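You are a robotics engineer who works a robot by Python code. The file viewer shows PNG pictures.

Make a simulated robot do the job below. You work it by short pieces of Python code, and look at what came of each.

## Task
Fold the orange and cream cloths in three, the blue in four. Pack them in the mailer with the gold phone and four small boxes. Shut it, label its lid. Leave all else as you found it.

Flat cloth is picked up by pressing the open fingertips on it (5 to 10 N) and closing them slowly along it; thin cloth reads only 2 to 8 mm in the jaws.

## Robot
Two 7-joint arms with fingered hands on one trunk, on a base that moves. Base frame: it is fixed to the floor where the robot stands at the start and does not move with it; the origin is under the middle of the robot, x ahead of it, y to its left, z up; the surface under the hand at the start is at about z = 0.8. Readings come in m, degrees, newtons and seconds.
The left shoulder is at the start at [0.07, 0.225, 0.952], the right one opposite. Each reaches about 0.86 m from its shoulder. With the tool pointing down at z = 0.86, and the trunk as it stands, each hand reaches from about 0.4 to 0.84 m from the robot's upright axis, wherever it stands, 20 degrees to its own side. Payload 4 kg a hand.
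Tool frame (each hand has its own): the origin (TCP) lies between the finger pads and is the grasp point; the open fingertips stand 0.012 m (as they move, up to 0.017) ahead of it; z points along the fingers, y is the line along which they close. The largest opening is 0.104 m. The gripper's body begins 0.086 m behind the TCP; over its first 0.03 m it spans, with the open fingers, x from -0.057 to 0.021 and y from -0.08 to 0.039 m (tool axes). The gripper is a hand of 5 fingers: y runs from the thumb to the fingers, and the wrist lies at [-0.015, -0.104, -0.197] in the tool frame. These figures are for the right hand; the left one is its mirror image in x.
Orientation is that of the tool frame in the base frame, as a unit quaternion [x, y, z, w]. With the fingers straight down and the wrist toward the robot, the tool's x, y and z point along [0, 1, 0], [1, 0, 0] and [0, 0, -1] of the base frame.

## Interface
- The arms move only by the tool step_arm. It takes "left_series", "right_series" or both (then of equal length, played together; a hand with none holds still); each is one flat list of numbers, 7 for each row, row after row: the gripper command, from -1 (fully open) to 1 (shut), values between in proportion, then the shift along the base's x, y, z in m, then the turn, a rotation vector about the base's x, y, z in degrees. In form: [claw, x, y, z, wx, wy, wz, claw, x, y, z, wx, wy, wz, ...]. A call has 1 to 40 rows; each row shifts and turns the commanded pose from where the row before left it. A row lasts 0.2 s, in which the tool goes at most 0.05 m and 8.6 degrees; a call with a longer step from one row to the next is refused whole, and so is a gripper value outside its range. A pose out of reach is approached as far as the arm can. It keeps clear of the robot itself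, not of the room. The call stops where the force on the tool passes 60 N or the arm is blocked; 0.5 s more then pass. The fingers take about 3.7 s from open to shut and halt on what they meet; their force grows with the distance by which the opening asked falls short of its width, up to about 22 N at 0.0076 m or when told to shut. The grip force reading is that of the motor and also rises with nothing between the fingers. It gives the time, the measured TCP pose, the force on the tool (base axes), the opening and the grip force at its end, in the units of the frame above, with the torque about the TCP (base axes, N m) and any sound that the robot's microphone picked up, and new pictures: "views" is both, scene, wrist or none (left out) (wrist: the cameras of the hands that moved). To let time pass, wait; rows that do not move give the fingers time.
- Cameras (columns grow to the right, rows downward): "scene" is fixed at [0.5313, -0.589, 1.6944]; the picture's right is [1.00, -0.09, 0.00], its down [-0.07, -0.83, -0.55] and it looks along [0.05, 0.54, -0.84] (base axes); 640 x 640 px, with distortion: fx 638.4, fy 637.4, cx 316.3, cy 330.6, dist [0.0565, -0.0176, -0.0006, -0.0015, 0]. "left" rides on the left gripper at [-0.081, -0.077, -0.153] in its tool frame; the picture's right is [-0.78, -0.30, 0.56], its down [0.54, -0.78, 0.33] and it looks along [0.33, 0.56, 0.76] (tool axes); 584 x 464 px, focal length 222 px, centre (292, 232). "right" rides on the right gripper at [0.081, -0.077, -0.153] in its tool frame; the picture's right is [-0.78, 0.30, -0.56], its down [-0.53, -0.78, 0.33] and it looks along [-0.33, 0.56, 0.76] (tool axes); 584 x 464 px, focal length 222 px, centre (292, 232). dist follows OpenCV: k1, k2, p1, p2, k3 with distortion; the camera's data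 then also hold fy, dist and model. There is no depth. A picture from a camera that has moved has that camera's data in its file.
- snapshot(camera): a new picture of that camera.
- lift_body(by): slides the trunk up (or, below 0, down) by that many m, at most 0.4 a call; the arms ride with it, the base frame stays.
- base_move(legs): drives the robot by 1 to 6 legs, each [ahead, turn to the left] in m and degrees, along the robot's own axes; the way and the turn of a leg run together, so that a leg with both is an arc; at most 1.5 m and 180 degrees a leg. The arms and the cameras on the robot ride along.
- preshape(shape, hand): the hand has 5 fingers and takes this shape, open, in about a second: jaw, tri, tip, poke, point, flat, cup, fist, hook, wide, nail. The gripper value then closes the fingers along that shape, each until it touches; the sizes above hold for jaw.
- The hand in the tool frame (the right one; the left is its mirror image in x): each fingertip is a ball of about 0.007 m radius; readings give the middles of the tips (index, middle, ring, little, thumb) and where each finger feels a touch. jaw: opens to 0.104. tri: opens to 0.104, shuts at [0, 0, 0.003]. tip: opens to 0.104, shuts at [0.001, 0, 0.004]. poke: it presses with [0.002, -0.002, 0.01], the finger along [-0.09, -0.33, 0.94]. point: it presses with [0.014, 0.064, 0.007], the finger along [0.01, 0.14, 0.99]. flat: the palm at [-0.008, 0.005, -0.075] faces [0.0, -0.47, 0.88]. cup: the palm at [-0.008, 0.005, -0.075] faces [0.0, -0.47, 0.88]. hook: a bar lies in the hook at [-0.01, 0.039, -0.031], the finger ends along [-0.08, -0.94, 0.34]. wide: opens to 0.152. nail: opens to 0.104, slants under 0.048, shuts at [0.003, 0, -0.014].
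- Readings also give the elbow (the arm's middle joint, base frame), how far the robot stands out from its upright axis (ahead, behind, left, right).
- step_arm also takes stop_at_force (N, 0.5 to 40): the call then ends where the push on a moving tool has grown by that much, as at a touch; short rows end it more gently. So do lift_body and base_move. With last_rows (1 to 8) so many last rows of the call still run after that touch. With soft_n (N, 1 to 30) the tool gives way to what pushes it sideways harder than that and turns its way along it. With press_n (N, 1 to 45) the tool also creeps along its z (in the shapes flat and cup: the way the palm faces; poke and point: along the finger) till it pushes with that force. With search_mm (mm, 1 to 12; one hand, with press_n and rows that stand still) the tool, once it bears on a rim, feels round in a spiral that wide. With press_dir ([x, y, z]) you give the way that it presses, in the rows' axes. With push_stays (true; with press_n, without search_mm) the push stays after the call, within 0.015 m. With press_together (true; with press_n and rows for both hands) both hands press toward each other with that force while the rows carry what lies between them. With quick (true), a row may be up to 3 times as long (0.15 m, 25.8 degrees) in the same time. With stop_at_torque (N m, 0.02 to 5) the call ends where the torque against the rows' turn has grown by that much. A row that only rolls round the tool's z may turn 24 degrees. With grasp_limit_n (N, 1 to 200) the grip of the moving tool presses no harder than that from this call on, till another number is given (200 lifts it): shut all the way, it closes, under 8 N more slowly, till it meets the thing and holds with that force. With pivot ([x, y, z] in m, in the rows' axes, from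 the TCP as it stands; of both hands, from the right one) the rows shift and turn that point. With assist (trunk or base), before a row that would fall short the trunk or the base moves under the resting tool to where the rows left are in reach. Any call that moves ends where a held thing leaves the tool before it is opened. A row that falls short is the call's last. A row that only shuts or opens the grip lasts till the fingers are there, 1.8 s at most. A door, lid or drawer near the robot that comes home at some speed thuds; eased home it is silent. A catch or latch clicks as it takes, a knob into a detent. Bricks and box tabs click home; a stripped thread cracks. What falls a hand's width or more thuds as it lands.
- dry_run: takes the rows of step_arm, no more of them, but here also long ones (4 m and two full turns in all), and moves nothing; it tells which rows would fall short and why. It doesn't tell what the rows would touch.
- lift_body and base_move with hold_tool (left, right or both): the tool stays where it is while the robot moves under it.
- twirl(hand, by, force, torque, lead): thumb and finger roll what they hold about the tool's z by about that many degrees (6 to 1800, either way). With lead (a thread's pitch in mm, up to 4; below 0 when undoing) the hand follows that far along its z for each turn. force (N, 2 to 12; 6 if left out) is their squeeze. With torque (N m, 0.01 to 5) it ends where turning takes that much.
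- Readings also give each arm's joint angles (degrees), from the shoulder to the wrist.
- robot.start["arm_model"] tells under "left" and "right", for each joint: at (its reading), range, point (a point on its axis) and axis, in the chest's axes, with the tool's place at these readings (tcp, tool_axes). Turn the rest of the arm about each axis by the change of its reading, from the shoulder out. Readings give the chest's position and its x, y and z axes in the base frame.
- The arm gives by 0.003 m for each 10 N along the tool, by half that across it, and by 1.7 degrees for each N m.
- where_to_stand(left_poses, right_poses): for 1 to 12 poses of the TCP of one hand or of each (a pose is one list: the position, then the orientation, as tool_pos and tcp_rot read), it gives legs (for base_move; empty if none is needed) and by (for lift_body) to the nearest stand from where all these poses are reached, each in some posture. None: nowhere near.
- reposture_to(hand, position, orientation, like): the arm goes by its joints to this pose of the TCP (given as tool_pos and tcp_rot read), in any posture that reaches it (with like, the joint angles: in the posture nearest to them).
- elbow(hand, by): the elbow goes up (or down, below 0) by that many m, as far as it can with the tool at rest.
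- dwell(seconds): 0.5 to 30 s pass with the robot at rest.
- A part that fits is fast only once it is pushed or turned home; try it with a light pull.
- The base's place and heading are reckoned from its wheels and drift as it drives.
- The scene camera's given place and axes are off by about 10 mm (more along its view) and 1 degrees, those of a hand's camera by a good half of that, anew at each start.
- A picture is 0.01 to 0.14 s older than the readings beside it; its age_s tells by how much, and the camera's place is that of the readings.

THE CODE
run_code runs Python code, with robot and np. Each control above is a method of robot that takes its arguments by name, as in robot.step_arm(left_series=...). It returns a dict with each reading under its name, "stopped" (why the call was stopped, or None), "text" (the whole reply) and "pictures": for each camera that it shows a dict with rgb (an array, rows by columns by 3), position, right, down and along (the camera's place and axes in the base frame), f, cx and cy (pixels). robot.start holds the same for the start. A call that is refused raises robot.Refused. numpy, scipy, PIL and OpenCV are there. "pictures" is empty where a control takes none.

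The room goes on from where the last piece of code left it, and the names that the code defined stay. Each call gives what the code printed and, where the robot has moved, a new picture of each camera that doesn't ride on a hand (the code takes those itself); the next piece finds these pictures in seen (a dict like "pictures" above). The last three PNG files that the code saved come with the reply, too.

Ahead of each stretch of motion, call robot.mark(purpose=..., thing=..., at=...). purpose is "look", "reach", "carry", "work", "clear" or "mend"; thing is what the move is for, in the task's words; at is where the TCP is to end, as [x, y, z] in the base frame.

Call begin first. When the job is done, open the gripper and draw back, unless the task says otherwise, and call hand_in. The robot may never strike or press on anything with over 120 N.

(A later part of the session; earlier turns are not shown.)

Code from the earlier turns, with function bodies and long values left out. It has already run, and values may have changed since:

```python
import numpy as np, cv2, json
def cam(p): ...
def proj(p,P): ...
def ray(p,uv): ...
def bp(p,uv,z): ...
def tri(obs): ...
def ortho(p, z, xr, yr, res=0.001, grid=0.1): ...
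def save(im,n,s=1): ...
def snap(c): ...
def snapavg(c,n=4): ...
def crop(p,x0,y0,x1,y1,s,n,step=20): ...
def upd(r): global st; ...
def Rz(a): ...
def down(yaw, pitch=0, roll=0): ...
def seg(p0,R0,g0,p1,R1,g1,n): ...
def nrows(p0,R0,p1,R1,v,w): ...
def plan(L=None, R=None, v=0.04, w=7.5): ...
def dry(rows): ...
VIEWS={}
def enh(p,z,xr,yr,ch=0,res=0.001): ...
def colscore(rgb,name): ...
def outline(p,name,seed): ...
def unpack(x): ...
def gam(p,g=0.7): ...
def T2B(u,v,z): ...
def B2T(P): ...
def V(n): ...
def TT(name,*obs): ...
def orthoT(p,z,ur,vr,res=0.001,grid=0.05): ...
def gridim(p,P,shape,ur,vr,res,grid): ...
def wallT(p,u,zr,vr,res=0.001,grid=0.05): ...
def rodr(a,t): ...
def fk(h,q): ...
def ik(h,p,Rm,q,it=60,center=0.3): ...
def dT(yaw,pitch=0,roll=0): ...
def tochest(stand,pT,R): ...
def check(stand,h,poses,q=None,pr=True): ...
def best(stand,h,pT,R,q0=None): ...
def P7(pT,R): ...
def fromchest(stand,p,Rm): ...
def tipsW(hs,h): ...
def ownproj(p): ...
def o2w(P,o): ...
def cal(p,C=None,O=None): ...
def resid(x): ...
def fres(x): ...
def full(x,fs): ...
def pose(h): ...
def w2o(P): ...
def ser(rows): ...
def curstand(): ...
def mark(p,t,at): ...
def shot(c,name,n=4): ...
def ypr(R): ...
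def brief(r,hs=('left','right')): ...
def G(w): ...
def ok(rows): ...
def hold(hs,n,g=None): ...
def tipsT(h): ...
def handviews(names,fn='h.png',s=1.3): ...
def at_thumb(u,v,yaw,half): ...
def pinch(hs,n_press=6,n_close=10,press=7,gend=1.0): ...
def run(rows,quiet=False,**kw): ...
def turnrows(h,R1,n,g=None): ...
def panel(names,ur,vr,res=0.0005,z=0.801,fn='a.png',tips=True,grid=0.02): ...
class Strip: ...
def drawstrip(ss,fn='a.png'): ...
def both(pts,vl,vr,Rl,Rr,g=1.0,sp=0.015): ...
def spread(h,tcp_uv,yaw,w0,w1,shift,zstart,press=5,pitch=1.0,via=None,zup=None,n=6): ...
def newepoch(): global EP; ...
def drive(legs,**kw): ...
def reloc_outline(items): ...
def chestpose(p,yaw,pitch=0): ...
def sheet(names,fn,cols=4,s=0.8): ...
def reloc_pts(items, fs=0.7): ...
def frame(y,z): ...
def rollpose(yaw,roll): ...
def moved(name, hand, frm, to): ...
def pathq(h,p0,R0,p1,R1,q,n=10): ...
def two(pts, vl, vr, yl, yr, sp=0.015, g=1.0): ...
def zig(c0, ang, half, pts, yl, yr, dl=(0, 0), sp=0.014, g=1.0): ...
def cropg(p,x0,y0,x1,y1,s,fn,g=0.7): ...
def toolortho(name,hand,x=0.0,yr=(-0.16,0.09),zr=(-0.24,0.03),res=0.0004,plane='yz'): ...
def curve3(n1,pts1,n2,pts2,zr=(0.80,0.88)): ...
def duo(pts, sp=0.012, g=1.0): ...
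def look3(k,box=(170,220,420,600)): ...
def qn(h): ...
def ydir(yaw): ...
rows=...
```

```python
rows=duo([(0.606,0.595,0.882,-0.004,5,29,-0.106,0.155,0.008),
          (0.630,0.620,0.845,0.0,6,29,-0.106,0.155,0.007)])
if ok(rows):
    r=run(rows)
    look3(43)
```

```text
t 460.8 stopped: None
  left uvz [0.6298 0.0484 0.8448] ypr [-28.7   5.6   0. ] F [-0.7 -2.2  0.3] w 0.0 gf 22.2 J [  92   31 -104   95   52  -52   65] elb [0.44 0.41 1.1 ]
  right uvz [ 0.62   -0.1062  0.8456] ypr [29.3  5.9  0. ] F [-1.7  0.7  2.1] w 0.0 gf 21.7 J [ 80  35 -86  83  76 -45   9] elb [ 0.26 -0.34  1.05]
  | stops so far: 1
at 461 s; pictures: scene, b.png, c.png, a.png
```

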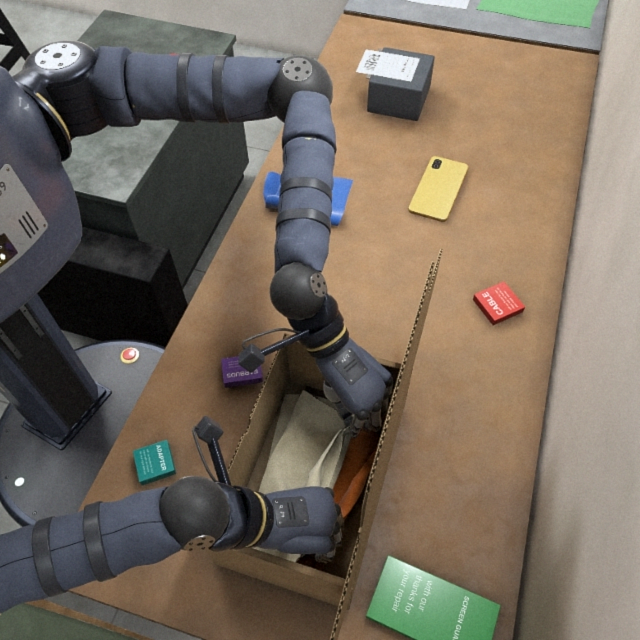

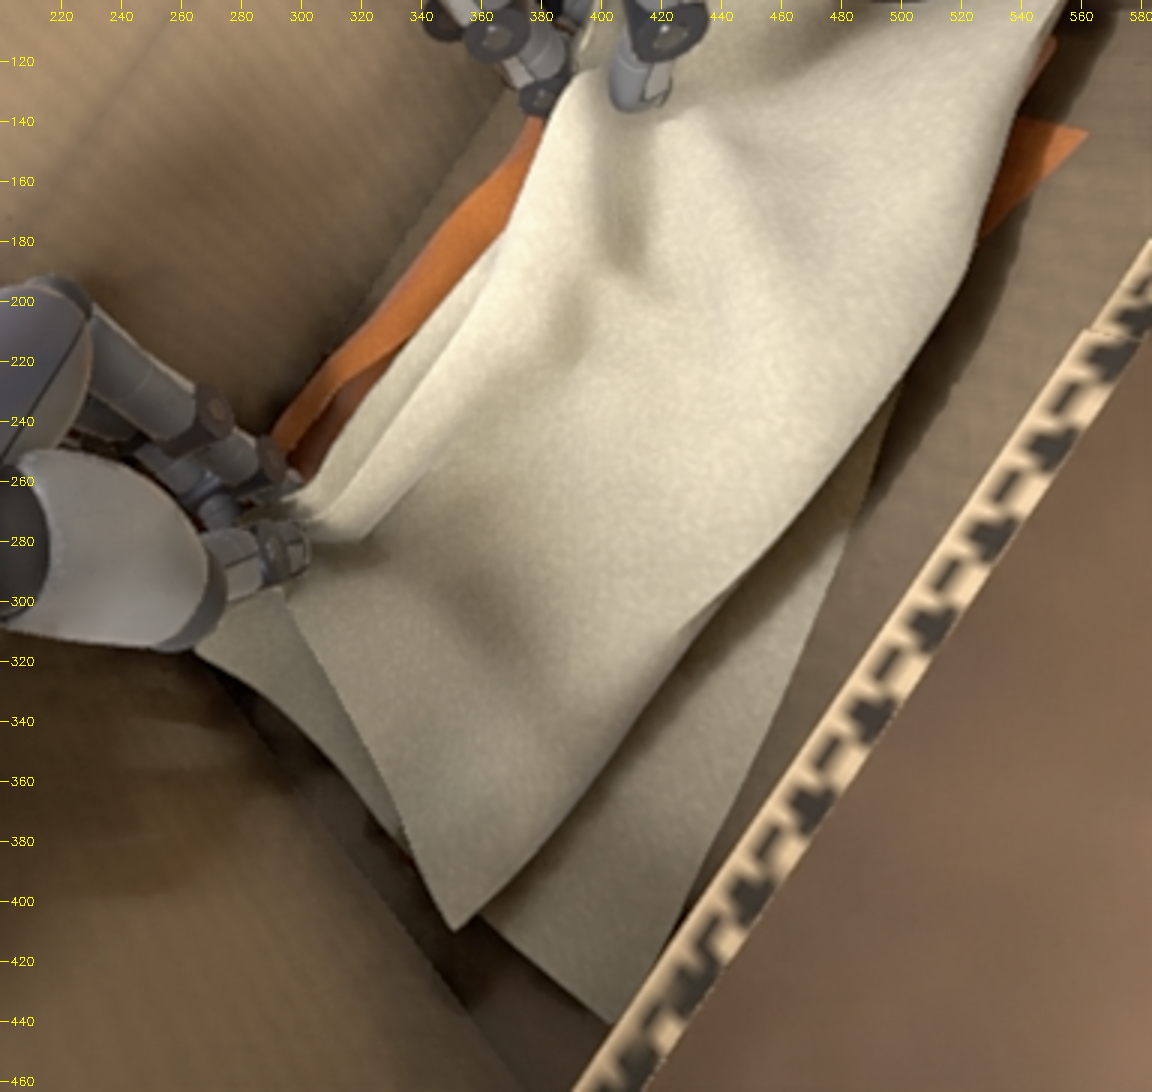

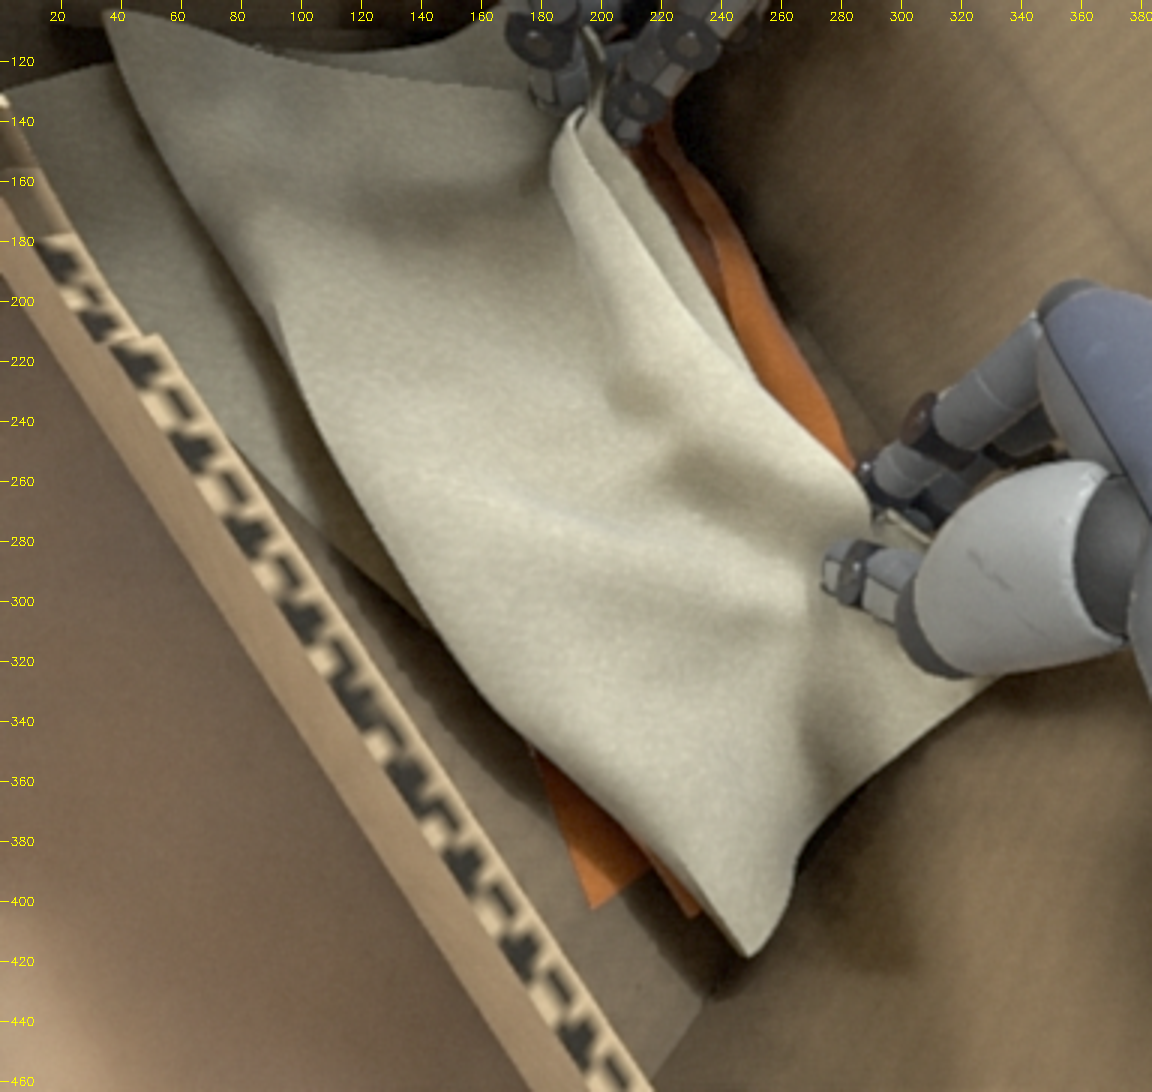

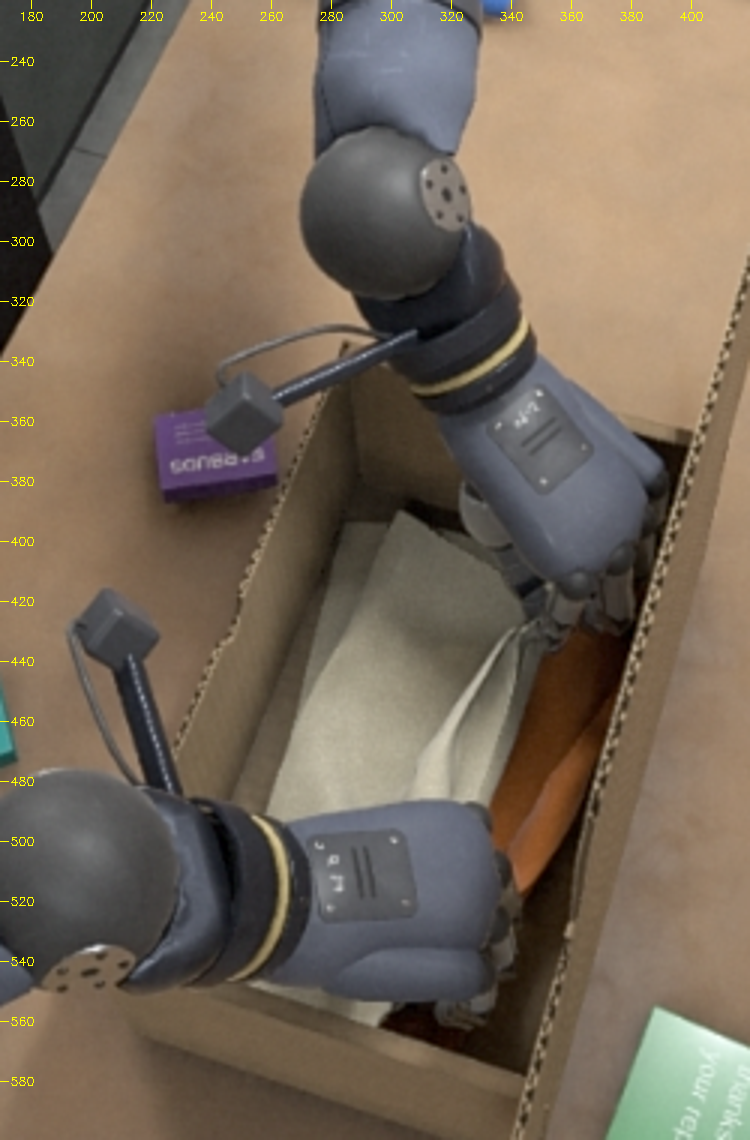

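```python
rows=duo([(0.631,0.622,0.838,0.001,6,29,-0.105,0.154,0.007)])
r=run(rows,True)
mark('clear','cream cloth',T2B(0.60,-0.03,1.02))
r=run(hold(['left','right'],1,G(0.024)))
rows=plan(L=[(T2B(0.633,0.049,0.868),dT(-29,12),G(0.024),0.01),(T2B(0.62,0.05,0.94),dT(-27,10),G(0.03),0.025),(T2B(0.585,0.07,1.01),dT(-24,6),G(0.03),0.03)],
          R=[(T2B(0.628,-0.106,0.868),dT(29,12),G(0.024),0.01),(T2B(0.615,-0.112,0.94),dT(28,10),G(0.03),0.025),(T2B(0.575,-0.15,1.01),dT(28,6),G(0.03),0.03)])
if ok(rows):
    r=run(rows)
look3(44)
```

```text
t 463.0 stopped: None
  left uvz [0.6309 0.0486 0.8379] ypr [-29.3   6.5   0. ] F [-0.3 -1.   0. ] w 0.0248 gf 0.1 J [  91   31 -104   95   50  -51   65] elb [0.43 0.41 1.1 ]
  right uvz [ 0.6216 -0.1052  0.839 ] ypr [28.7  6.  -0. ] F [-0.4  0.6  2.4] w 0.0242 gf 0.0 J [ 80  35 -86  83  75 -44  10] elb [ 0.26 -0.34  1.04]
  | left_mean force: [-0.76, -0.9, 0.03]
  | right_mean force: [-0.01, 0.83, 2.38]
  | stops so far: 1
t 466.1 stopped: None
  left uvz [0.5845 0.0701 1.0105] ypr [-24.2   5.9   0.1] F [ 0.2 -1.4 -0.8] w 0.0288 gf 0.1 J [110  35 -96 105  69 -69  64] elb [0.41 0.44 1.19]
  right uvz [ 0.5747 -0.1499  1.0099] ypr [27.9  6.2 -0. ] F [-0.4  0.6 -0.4] w 0.0291 gf 0.1 J [ 94  45 -78  92  87 -62   9] elb [ 0.22 -0.38  1.12]
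  | stops so far: 1
at 466 s; pictures: scene, b.png, c.png, a.png
```

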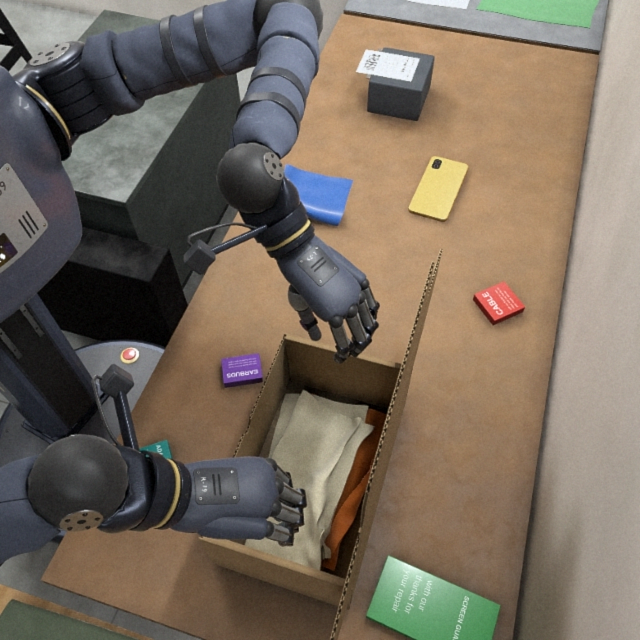

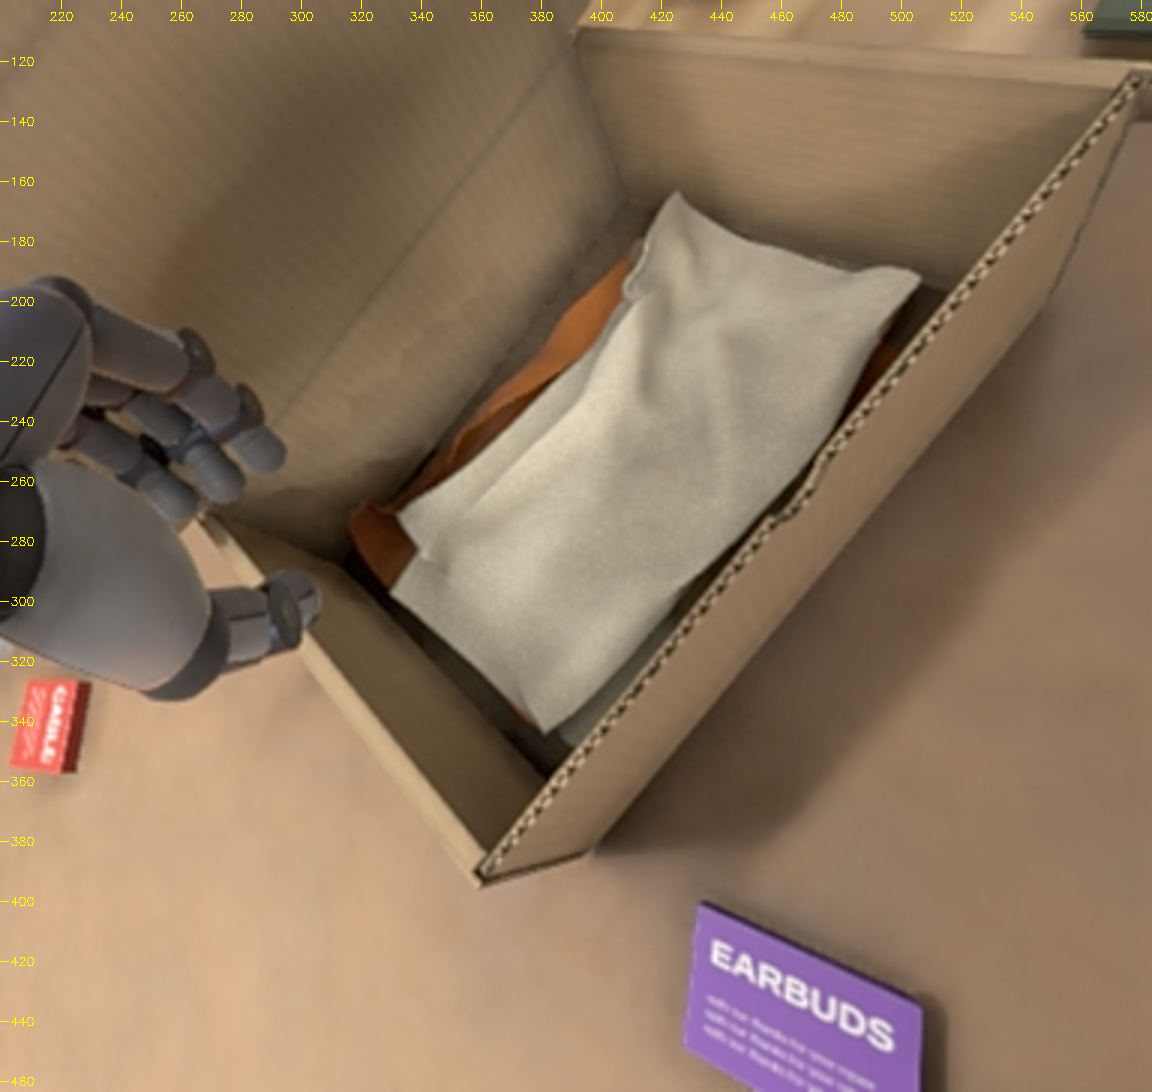

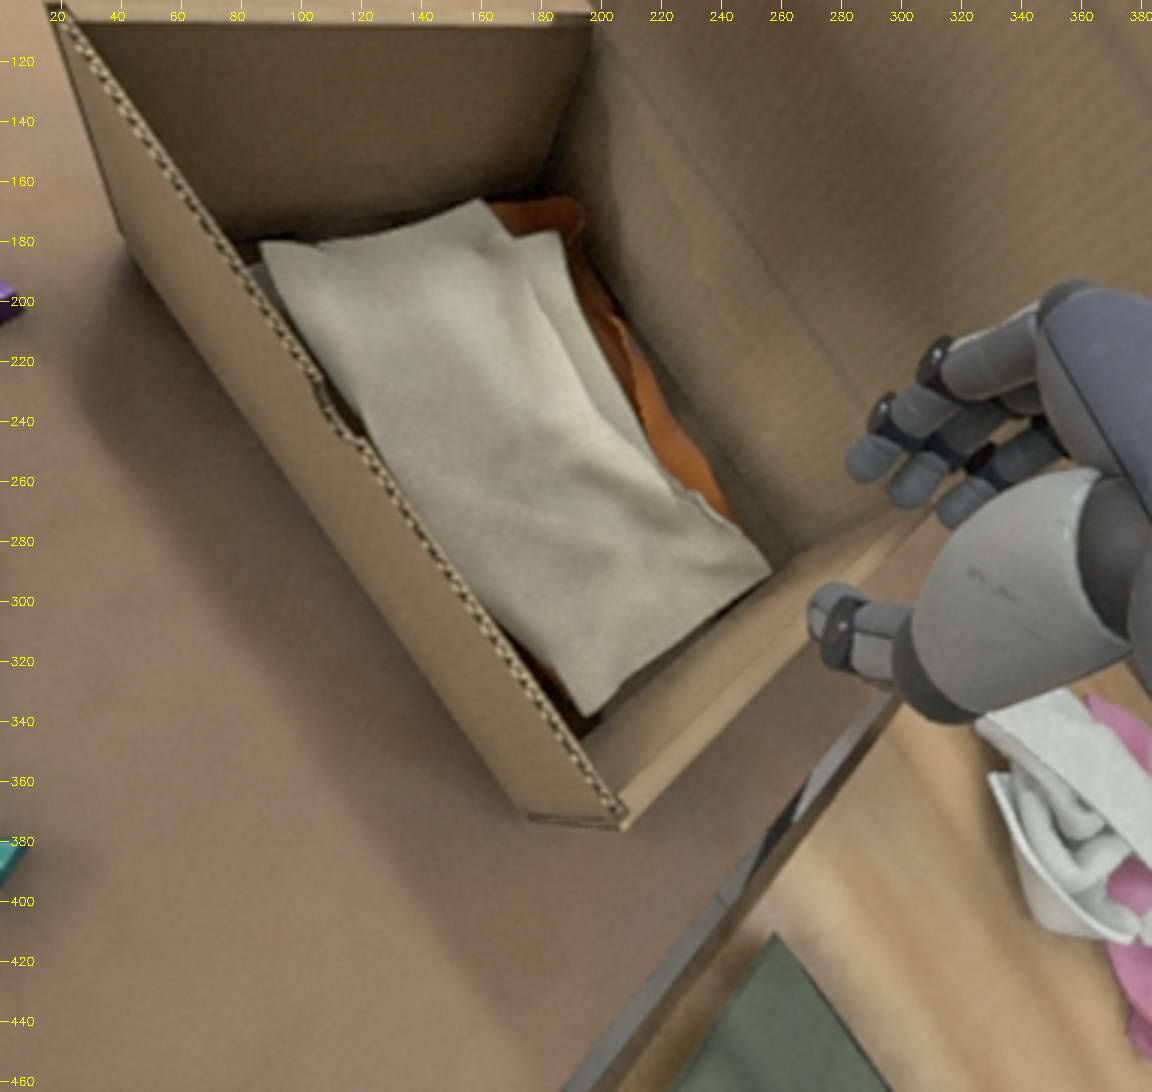

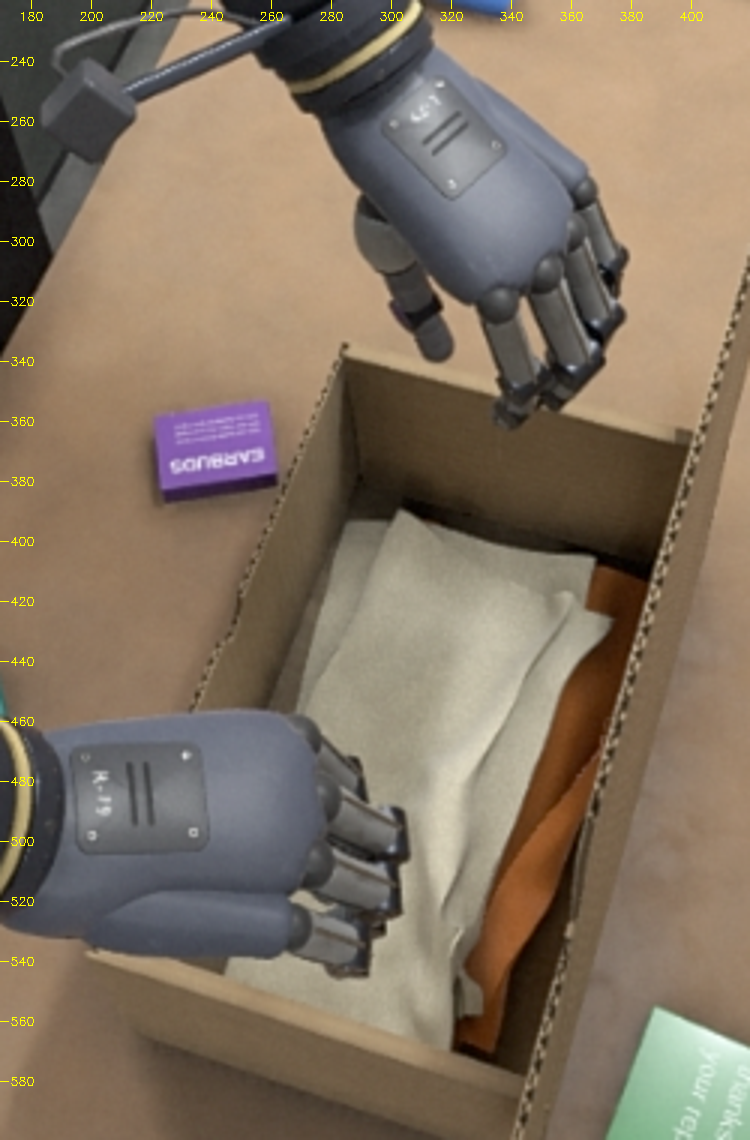

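```python
ims=[orthoT(V(n),0.825,(0.49,0.70),(-0.19,0.13),0.0005,0.05) for n in ('l44','r44','s44')]
save(np.vstack(ims),'a.png',1.0)
for nm,a,b in [('FR',(425,164),(256,291)),('NR',(506,192),(196,338)),('NL',(382,344),(86,180)),('FLfold',(330,298),(160,166)),('FLtop',(332,271),(186,177))]:
    TT(nm,('l44',a),('r44',b))
cropg(VIEWS['s41'],250,150,370,240,9,'b.png',0.9)
im=orthoT(V('s41'),0.806,(0.29,0.52),(0.40,0.62),0.0003,0.05);save(im,'c.png',1)
```

```text
FR [ 0.6459 -0.1652  0.833 ] [0.0006 0.0006]
NR [ 0.5399 -0.1622  0.8211] [0.0001 0.0001]
NL [0.5372 0.0862 0.8307] [0.0005 0.0005]
FLfold [0.6393 0.095  0.8189] [0.0009 0.0009]
FLtop [0.6598 0.0581 0.8319] [0.0008 0.0008]
at 466 s; pictures: a.png, b.png, c.png
```

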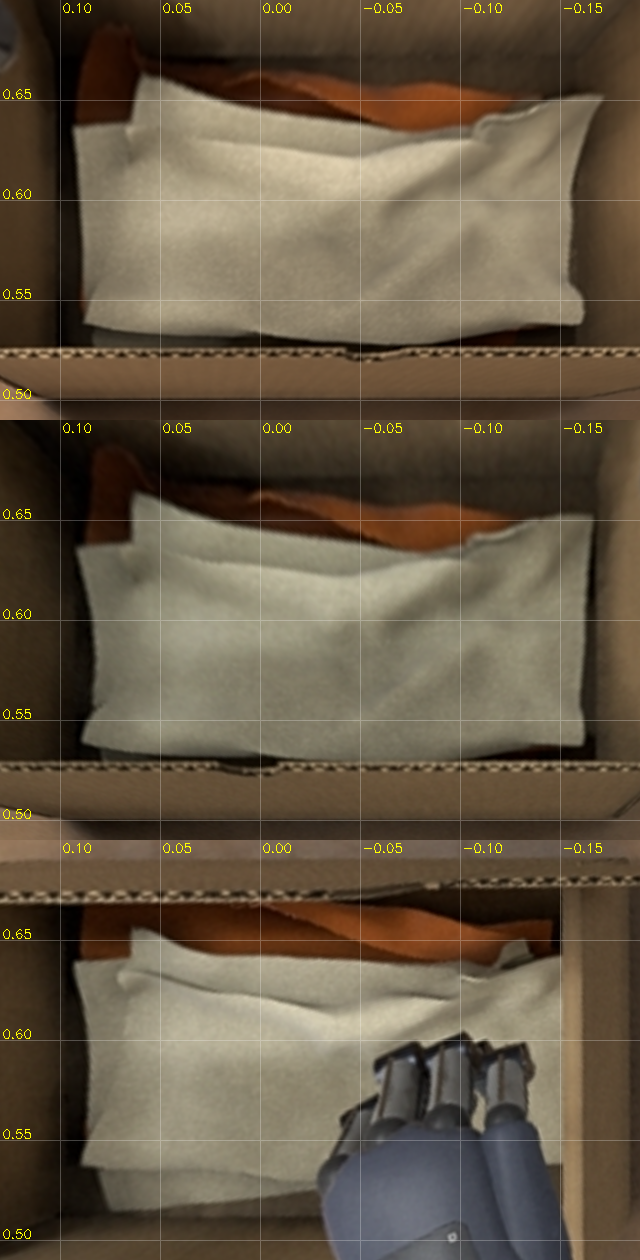

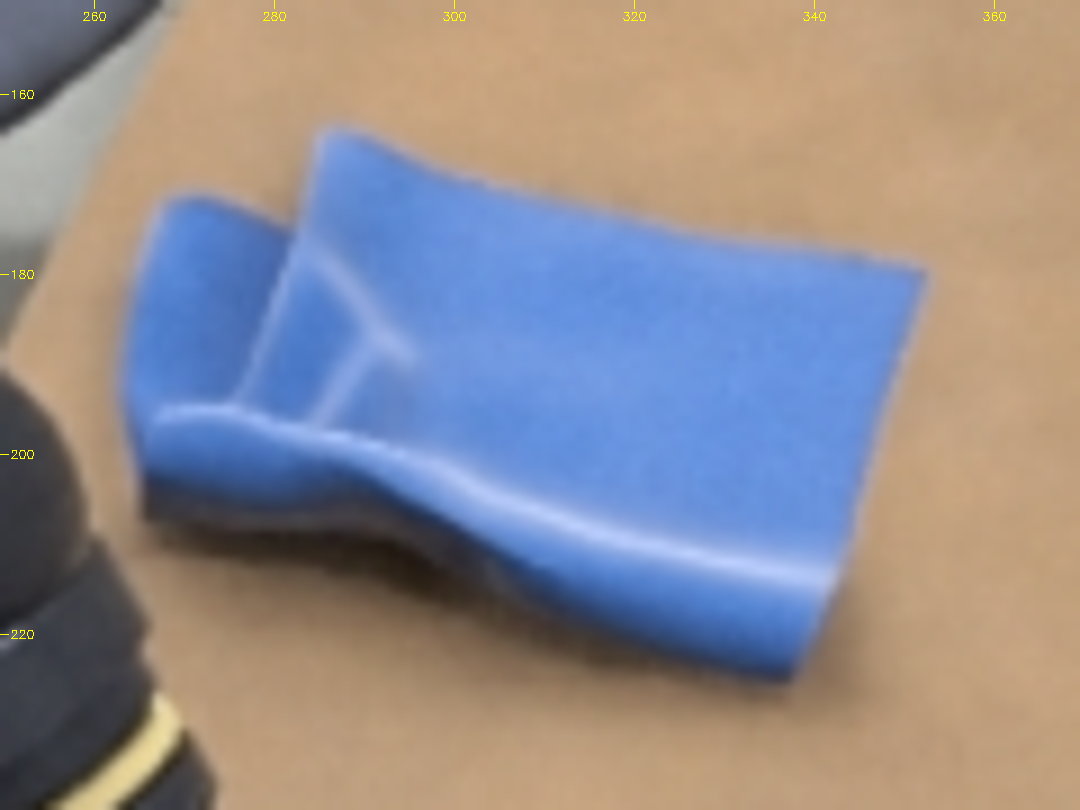

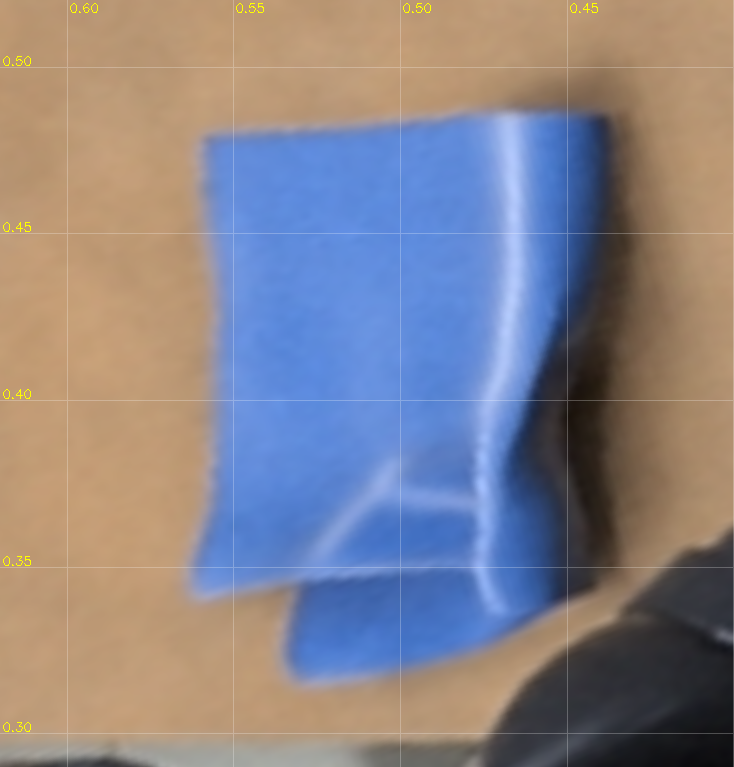

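```python
S=list(curstand());print(np.round(S,3))
print('blue');check(S,'left',[((0.48,0.30,1.0),dT(-55,0)),((0.405,0.455,0.93),dT(-90,0)),((0.405,0.455,0.812),dT(-90,0)),((0.42,0.44,1.05),dT(-70,0)),((0.48,0.02,1.05),dT(-5,0)),((0.63,0.02,0.85),dT(0,5))],qn('left'))
print('phone');check(S,'left',[((0.6,0.3,1.0),dT(0,0)),((0.64,0.595,0.90),dT(0,0)),((0.64,0.595,0.81),dT(0,0))],qn('left'))
print('cable');check(S,'left',[((0.7,0.4,1.0),dT(-20,0)),((0.793,0.352,0.90),dT(-47,0)),((0.793,0.352,0.81),dT(-47,0)),((0.793,0.352,0.81),dT(0,0)),((0.793,0.352,0.81),dT(42,0))],qn('left'))
print('earbuds');check(S,'left',[((0.45,0.1,1.0),dT(-40,0)),((0.4315,0.1015,0.81),dT(-63,0))],qn('left'));check(S,'right',[((0.45,0.0,1.0),dT(27,0)),((0.4315,0.1015,0.81),dT(27,0))],qn('right'))
print('adapter');check(S,'right',[((0.45,-0.1,1.0),dT(35,0)),((0.367,-0.078,0.81),dT(37,0))],qn('right'))
```

```text
[  0.      0.118 -12.172   1.095]
blue
left [0.48 0.3  1.  ] m 21 j4 q [107.  82. -87. 123. 103. -68.  -0.] elb [0.24 0.63 1.11] wr [0.43 0.39 1.2 ] wr_c [0.36 0.36 0.1 ]
left [0.405 0.455 0.93 ] m 31 j4 q [ 94. 104. -88. 113. 126. -83. -69.] elb [0.13 0.65 1.09] wr [0.42 0.56 1.13] wr_c [0.32 0.52 0.03]
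left [0.405 0.455 0.812] m 33 j4 q [ 80. 102. -98. 111. 124. -63. -83.] elb [0.14 0.65 1.1 ] wr [0.42 0.56 1.01] wr_c [ 0.32  0.52 -0.09]
left [0.42 0.44 1.05] m 27 j6 q [ 89. 100. -60. 112. 126. -88. -38.] elb [0.14 0.65 1.11] wr [0.4  0.54 1.25] wr_c [0.3  0.5  0.15]
left [0.48 0.02 1.05] m 26 j6 q [121.  19. -95. 107.  82. -89.  94.] elb [0.4  0.35 1.26] wr [0.38 0.04 1.25] wr_c [0.38 0.01 0.15]
left [0.63 0.02 0.85] m 40 j2 q [  93.   17. -104.   88.   50.  -75.   93.] elb [0.45 0.33 1.11] wr [0.51 0.04 1.04] wr_c [ 0.51  0.03 -0.06]
phone
left [0.6 0.3 1. ] m 32 j4 q [110.  64. -96. 112.  71. -79.  61.] elb [0.33 0.57 1.15] wr [0.5  0.32 1.2 ] wr_c [0.44 0.3  0.1 ]
left [0.64  0.595 0.9  ] m 53 j3 q [ 95.  86. -94.  82.  84. -54.  10.] elb [0.23 0.63 1.1 ] wr [0.54 0.61 1.1 ] wr_c [0.42 0.59 0.  ]
left [0.64  0.595 0.81 ] m 53 j3 q [ 79.  84. -94.  80.  84. -39.  12.] elb [0.24 0.63 1.08] wr [0.54 0.61 1.01] wr_c [ 0.42  0.59 -0.09]
cable
left [0.7 0.4 1. ] m 50 j6 q [104.  65. -92.  80.  89. -65.   8.] elb [0.33 0.57 1.13] wr [0.61 0.45 1.2 ] wr_c [0.52 0.45 0.1 ]
left [0.793 0.352 0.9  ] m 29 j4 q [ 88.  38. -80.  31. 108. -66. -47.] elb [0.42 0.45 1.09] wr [0.73 0.44 1.1 ] wr_c [0.65 0.47 0.  ]
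left [0.793 0.352 0.81 ] m 23 j4 q [ 78.  34. -74.  25. 107. -60. -54.] elb [0.42 0.43 1.04] wr [0.73 0.44 1.01] wr_c [ 0.65  0.47 -0.09]
left [0.793 0.352 0.81 ] m 55 j4 q [ 81.  44. -90.  57.  68. -49.  35.] elb [0.4  0.48 1.06] wr [0.69 0.37 1.01] wr_c [ 0.62  0.39 -0.09]
left [0.793 0.352 0.81 ] m 43 j6 q [ 82.  34. -91.  50.  51. -72.  80.] elb [0.43 0.42 1.05] wr [0.71 0.29 1.01] wr_c [ 0.65  0.32 -0.09]
earbuds
left [0.45 0.1  1.  ] m 16 j4 q [111.  45. -92. 128.  78. -71.  60.] elb [0.39 0.49 1.18] wr [0.38 0.18 1.2 ] wr_c [0.36 0.14 0.1 ]
left [0.432 0.102 0.81 ] m 16 j4 q [ 82.  50. -99. 128.  54. -50.  38.] elb [0.39 0.51 1.06] wr [0.4  0.2  1.01] wr_c [ 0.37  0.17 -0.09]
right [0.45 0.   1.  ] m 26 j4 q [103.  36. -84. 118.  78. -70.  48.] elb [ 0.25 -0.35  1.16] wr [ 0.36 -0.06  1.2 ] wr_c [ 0.39 -0.1   0.1 ]
right [0.432 0.102 0.81 ] m 27 j4 q [ 82.  18. -98. 117.  43. -68.  69.] elb [ 0.31 -0.27  1.05] wr [0.35 0.04 1.01] wr_c [ 0.35 -0.   -0.09]
adapter
right [ 0.45 -0.1   1.  ] m 27 j4 q [ 97.  52. -79. 117.  89. -68.  20.] elb [ 0.18 -0.41  1.13] wr [ 0.37 -0.17  1.2 ] wr_c [ 0.43 -0.2   0.1 ]
right [ 0.367 -0.078  0.81 ] m 10 j4 q [ 73.  59. -90. 134.  53. -53.  34.] elb [ 0.14 -0.42  1.04] wr [ 0.29 -0.15  1.01] wr_c [ 0.34 -0.2  -0.09]
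at 466 s; pictures: none, as the robot has not moved
```

```python
mark('reach','blue cloth',T2B(0.405,0.455,0.815))
rows=plan(L=[(T2B(0.50,0.27,1.0),dT(-52,2),G(0.045)),(T2B(0.425,0.43,0.95),dT(-82,0),None),(T2B(0.405,0.455,0.90),dT(-90,0),None)],
          R=[(T2B(0.46,-0.13,1.0),dT(32,3),G(0.07)),(T2B(0.385,-0.09,0.95),dT(36,0),None),(T2B(0.372,-0.08,0.90),dT(37,0),None)])
print(len(rows['left']))
if ok(rows):
    r=run(rows)
    k=45;shot('scene','s45');shot('left','l45');shot('right','r45')
    cropg(VIEWS['l45'],150,100,584,464,2,'b.png',0.8)
    im=orthoT(V('l45'),0.806,(0.29,0.52),(0.40,0.62),0.0003,0.05);save(im,'c.png',1)
    cropg(VIEWS['r45'],0,100,384,464,2,'a.png',0.8)
```

```text
13
t 469.2 stopped: None
  left uvz [0.4042 0.455  0.8998] ypr [-89.7   0.2  -0.2] F [ 0.5 -1.6  0.7] w 0.0445 gf 0.1 J [ 104  105 -100  113  123  -81  -70] elb [0.12 0.65 1.08]
  right uvz [ 0.3717 -0.0795  0.8996] ypr [37.  -0.2  0. ] F [ 1.5 -0.1  0.4] w 0.0727 gf 0.0 J [ 86  59 -85 136  72 -60  32] elb [ 0.14 -0.42  1.08]
  | stops so far: 1
at 469 s; pictures: scene, b.png, c.png, a.png
```

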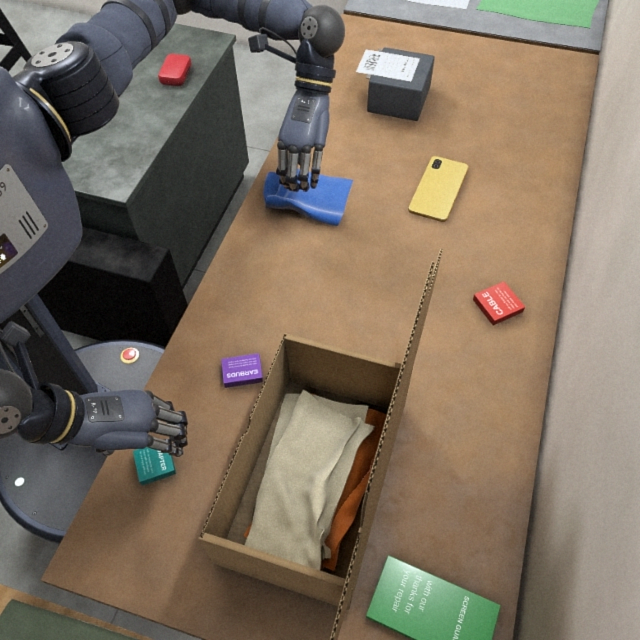

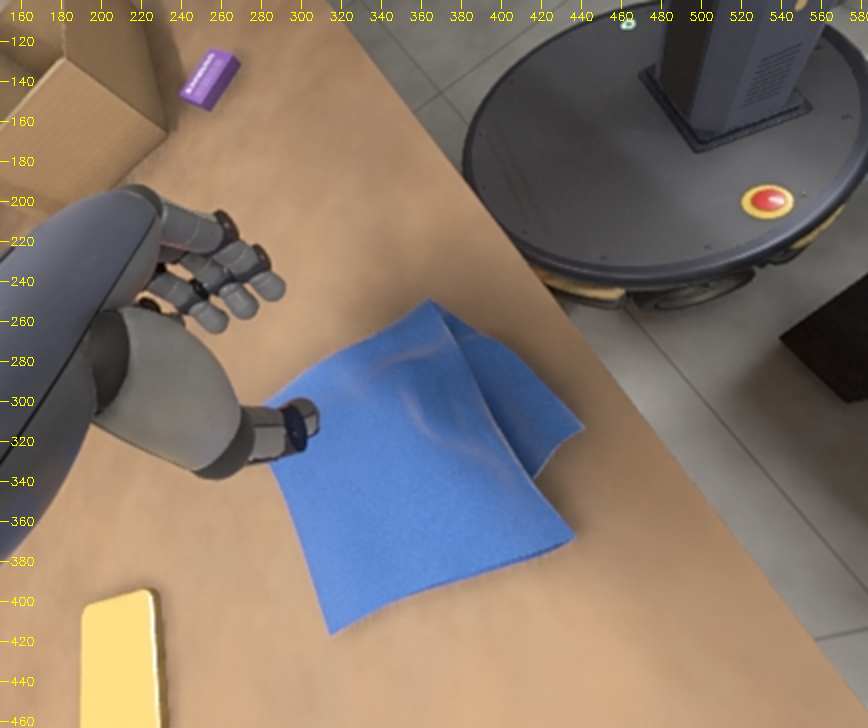

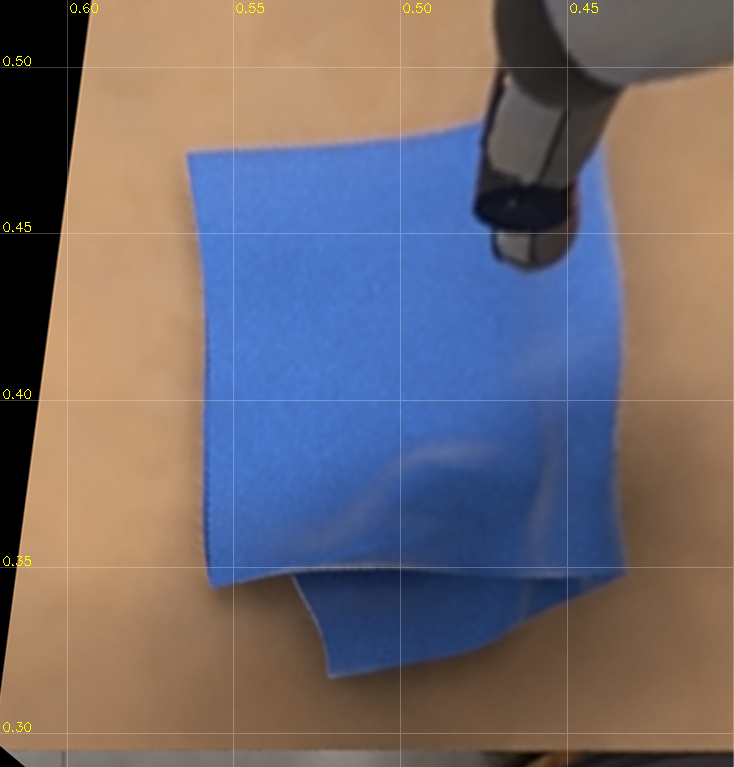

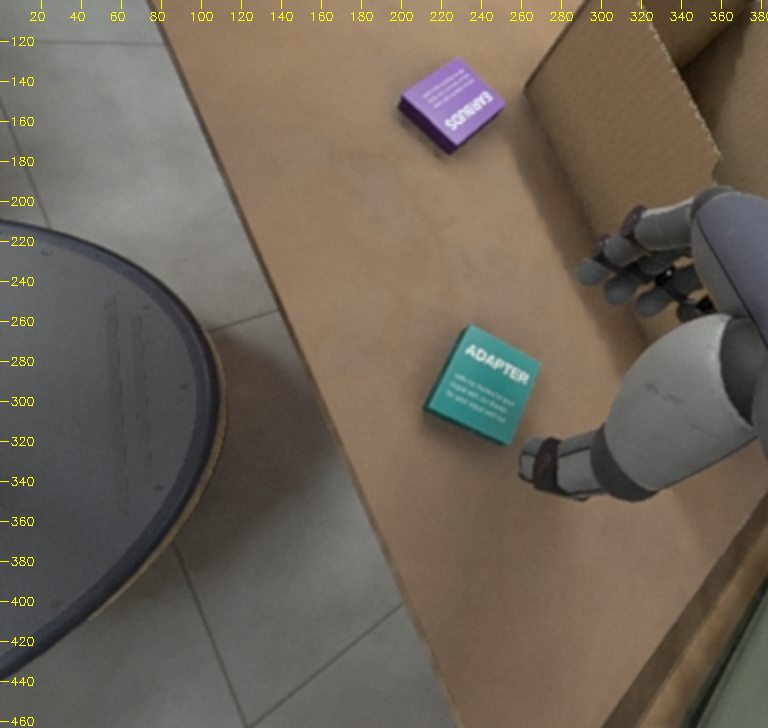

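```python
S=list(curstand())
check(S,'left',[((0.45,0.42,1.04),dT(-90,0)),((0.60,0.18,1.0),dT(-90,0)),((0.603,0.05,0.92),dT(-90,3)),((0.603,-0.02,0.85),dT(-90,5)),((0.603,-0.07,0.85),dT(-90,10))],qn('left'))
rows=plan(L=[(T2B(0.407,0.447,0.85),dT(-90,0),G(0.042),0.025),(T2B(0.407,0.447,0.815),dT(-90,0),G(0.042),0.012)])
if ok(rows):
    r=run(rows)
    mark('work','blue cloth',T2B(0.407,0.457,0.815))
    d=T2B(0,0.010/7,0)
    r=run({'left':[[1.0,d[0],d[1],0,0,0,0] for i in range(7)]+[[1.0,0,0,0,0,0,0]]*2})
    k=46;shot('scene','s46');shot('left','l46')
    cropg(VIEWS['l46'],150,100,584,464,2,'b.png',0.8)
    cropg(VIEWS['s46'],250,140,370,240,8,'a.png',0.9)
```

```text
left [0.45 0.42 1.04] m 20 j6 q [106.  89. -80. 103. 129. -95. -53.] elb [0.21 0.64 1.1 ] wr [0.47 0.52 1.24] wr_c [0.37 0.5  0.14]
left [0.6  0.18 1.  ] m 40 j6 q [ 97.  47. -83.  81. 118. -75. -43.] elb [0.4  0.49 1.13] wr [0.62 0.28 1.2 ] wr_c [0.57 0.29 0.1 ]
left [0.603 0.05  0.92 ] m 53 j6 q [ 88.  32. -83.  77. 110. -62. -38.] elb [0.43 0.41 1.08] wr [0.62 0.16 1.11] wr_c [0.59 0.18 0.02]
left [ 0.603 -0.02   0.85 ] m 44 j2 q [ 80.  21. -82.  69. 104. -55. -39.] elb [0.44 0.36 1.04] wr [0.62 0.1  1.04] wr_c [ 0.61  0.11 -0.06]
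left [ 0.603 -0.07   0.85 ] m 38 j2 q [ 77.  15. -78.  63. 104. -53. -41.] elb [0.44 0.32 1.02] wr [0.62 0.07 1.03] wr_c [ 0.61  0.08 -0.07]
t 470.9 stopped: None
  left uvz [0.4073 0.4473 0.8155] ypr [-90.1  -0.1   0.1] F [0.1 0.2 0.5] w 0.0424 gf 0.2 J [  96  102 -110  112  120  -66  -79] elb [0.14 0.65 1.08]
  | stops so far: 1
t 473.7 stopped: None
  left uvz [0.4076 0.4574 0.8155] ypr [-90.1  -0.1   0.1] F [-0.6 -1.9  2. ] w 0.0 gf 21.6 J [ 100  103 -113  111  120  -68  -80] elb [0.13 0.65 1.08]
  | left_mean force: [-1.22, -1.13, 0.55]
  | right_mean force: [1.11, -0.72, 0.43]
  | stops so far: 1
at 474 s; pictures: scene, b.png, a.png
```

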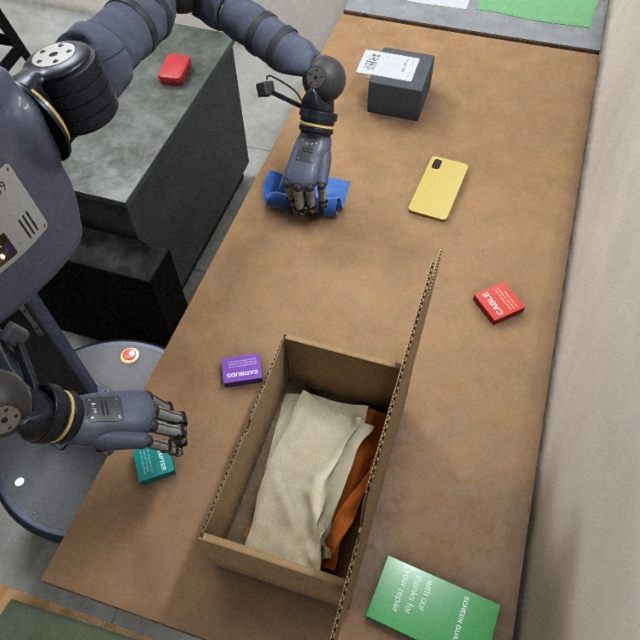

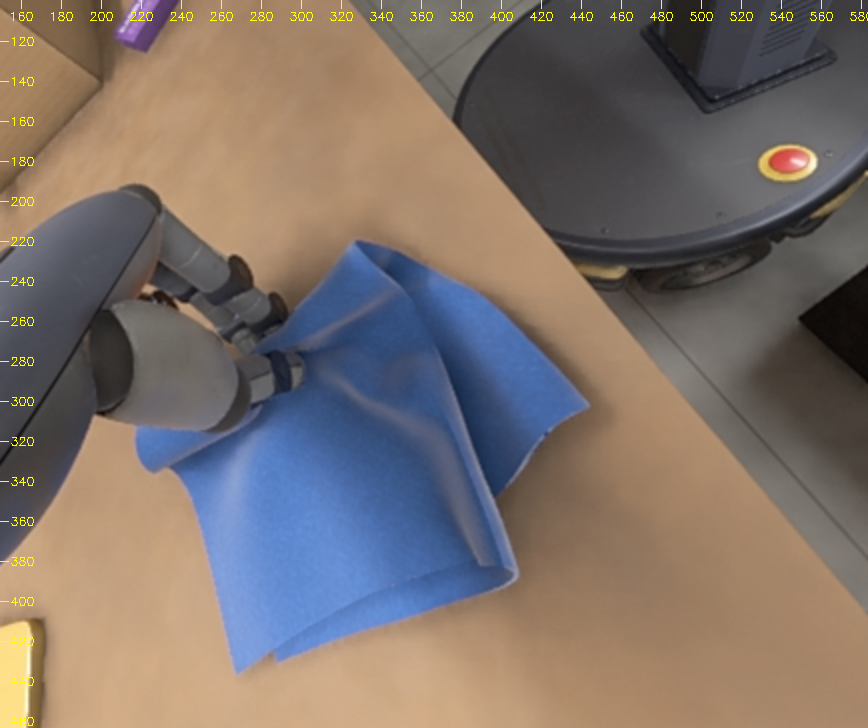

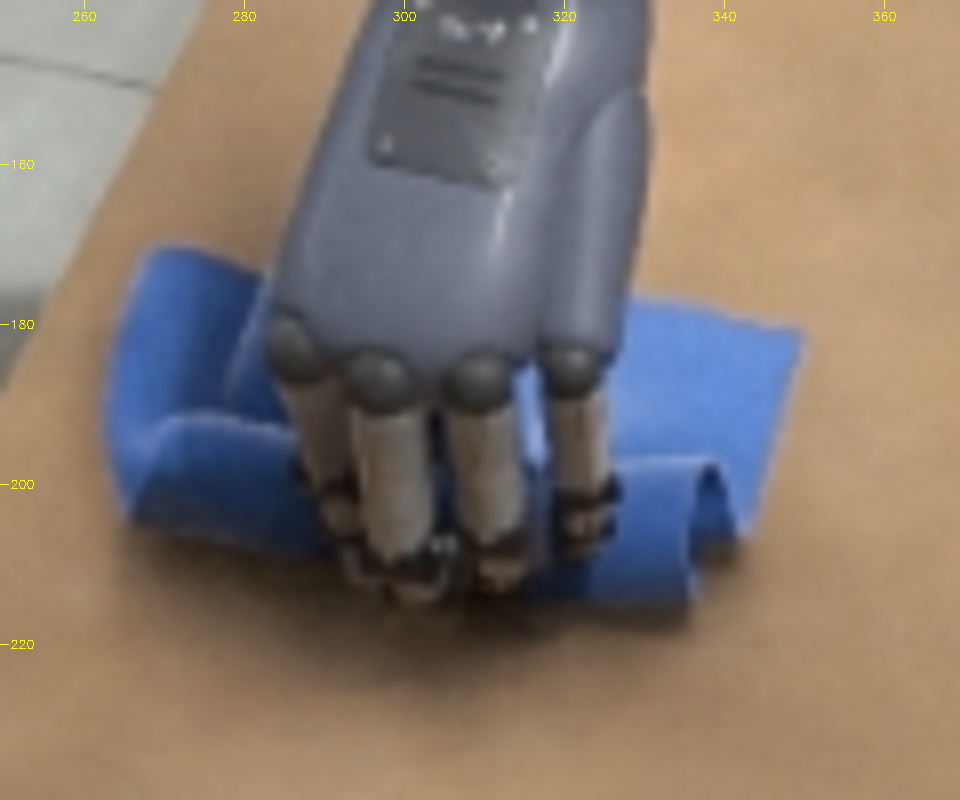

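```python
mark('carry','blue cloth',T2B(0.603,-0.03,0.855))
rows=plan(L=[(T2B(0.408,0.462,0.85),dT(-90,0),1.0,0.012),(T2B(0.412,0.47,0.90),dT(-90,0),1.0,0.018),(T2B(0.44,0.45,0.97),dT(-90,0),1.0,0.025)])
if ok(rows):
    r=run(rows)
    shot('scene','s47');shot('left','l47');shot('right','r47')
    cropg(VIEWS['l47'],150,150,500,464,3,'b.png',0.8)
    cropg(VIEWS['s47'],230,60,370,240,6,'a.png',0.9)
    cropg(VIEWS['r47'],100,0,340,160,4,'c.png',0.8)
```

```text
t 476.1 stopped: None
  left uvz [0.4402 0.4498 0.9695] ypr [-90.2  -0.1   0.1] F [-0.1 -0.2 -1.1] w 0.0 gf 21.9 J [106  96 -91 106 126 -89 -64] elb [0.17 0.65 1.09]
  | stops so far: 1
at 477 s; pictures: scene, b.png, a.png, c.png
```

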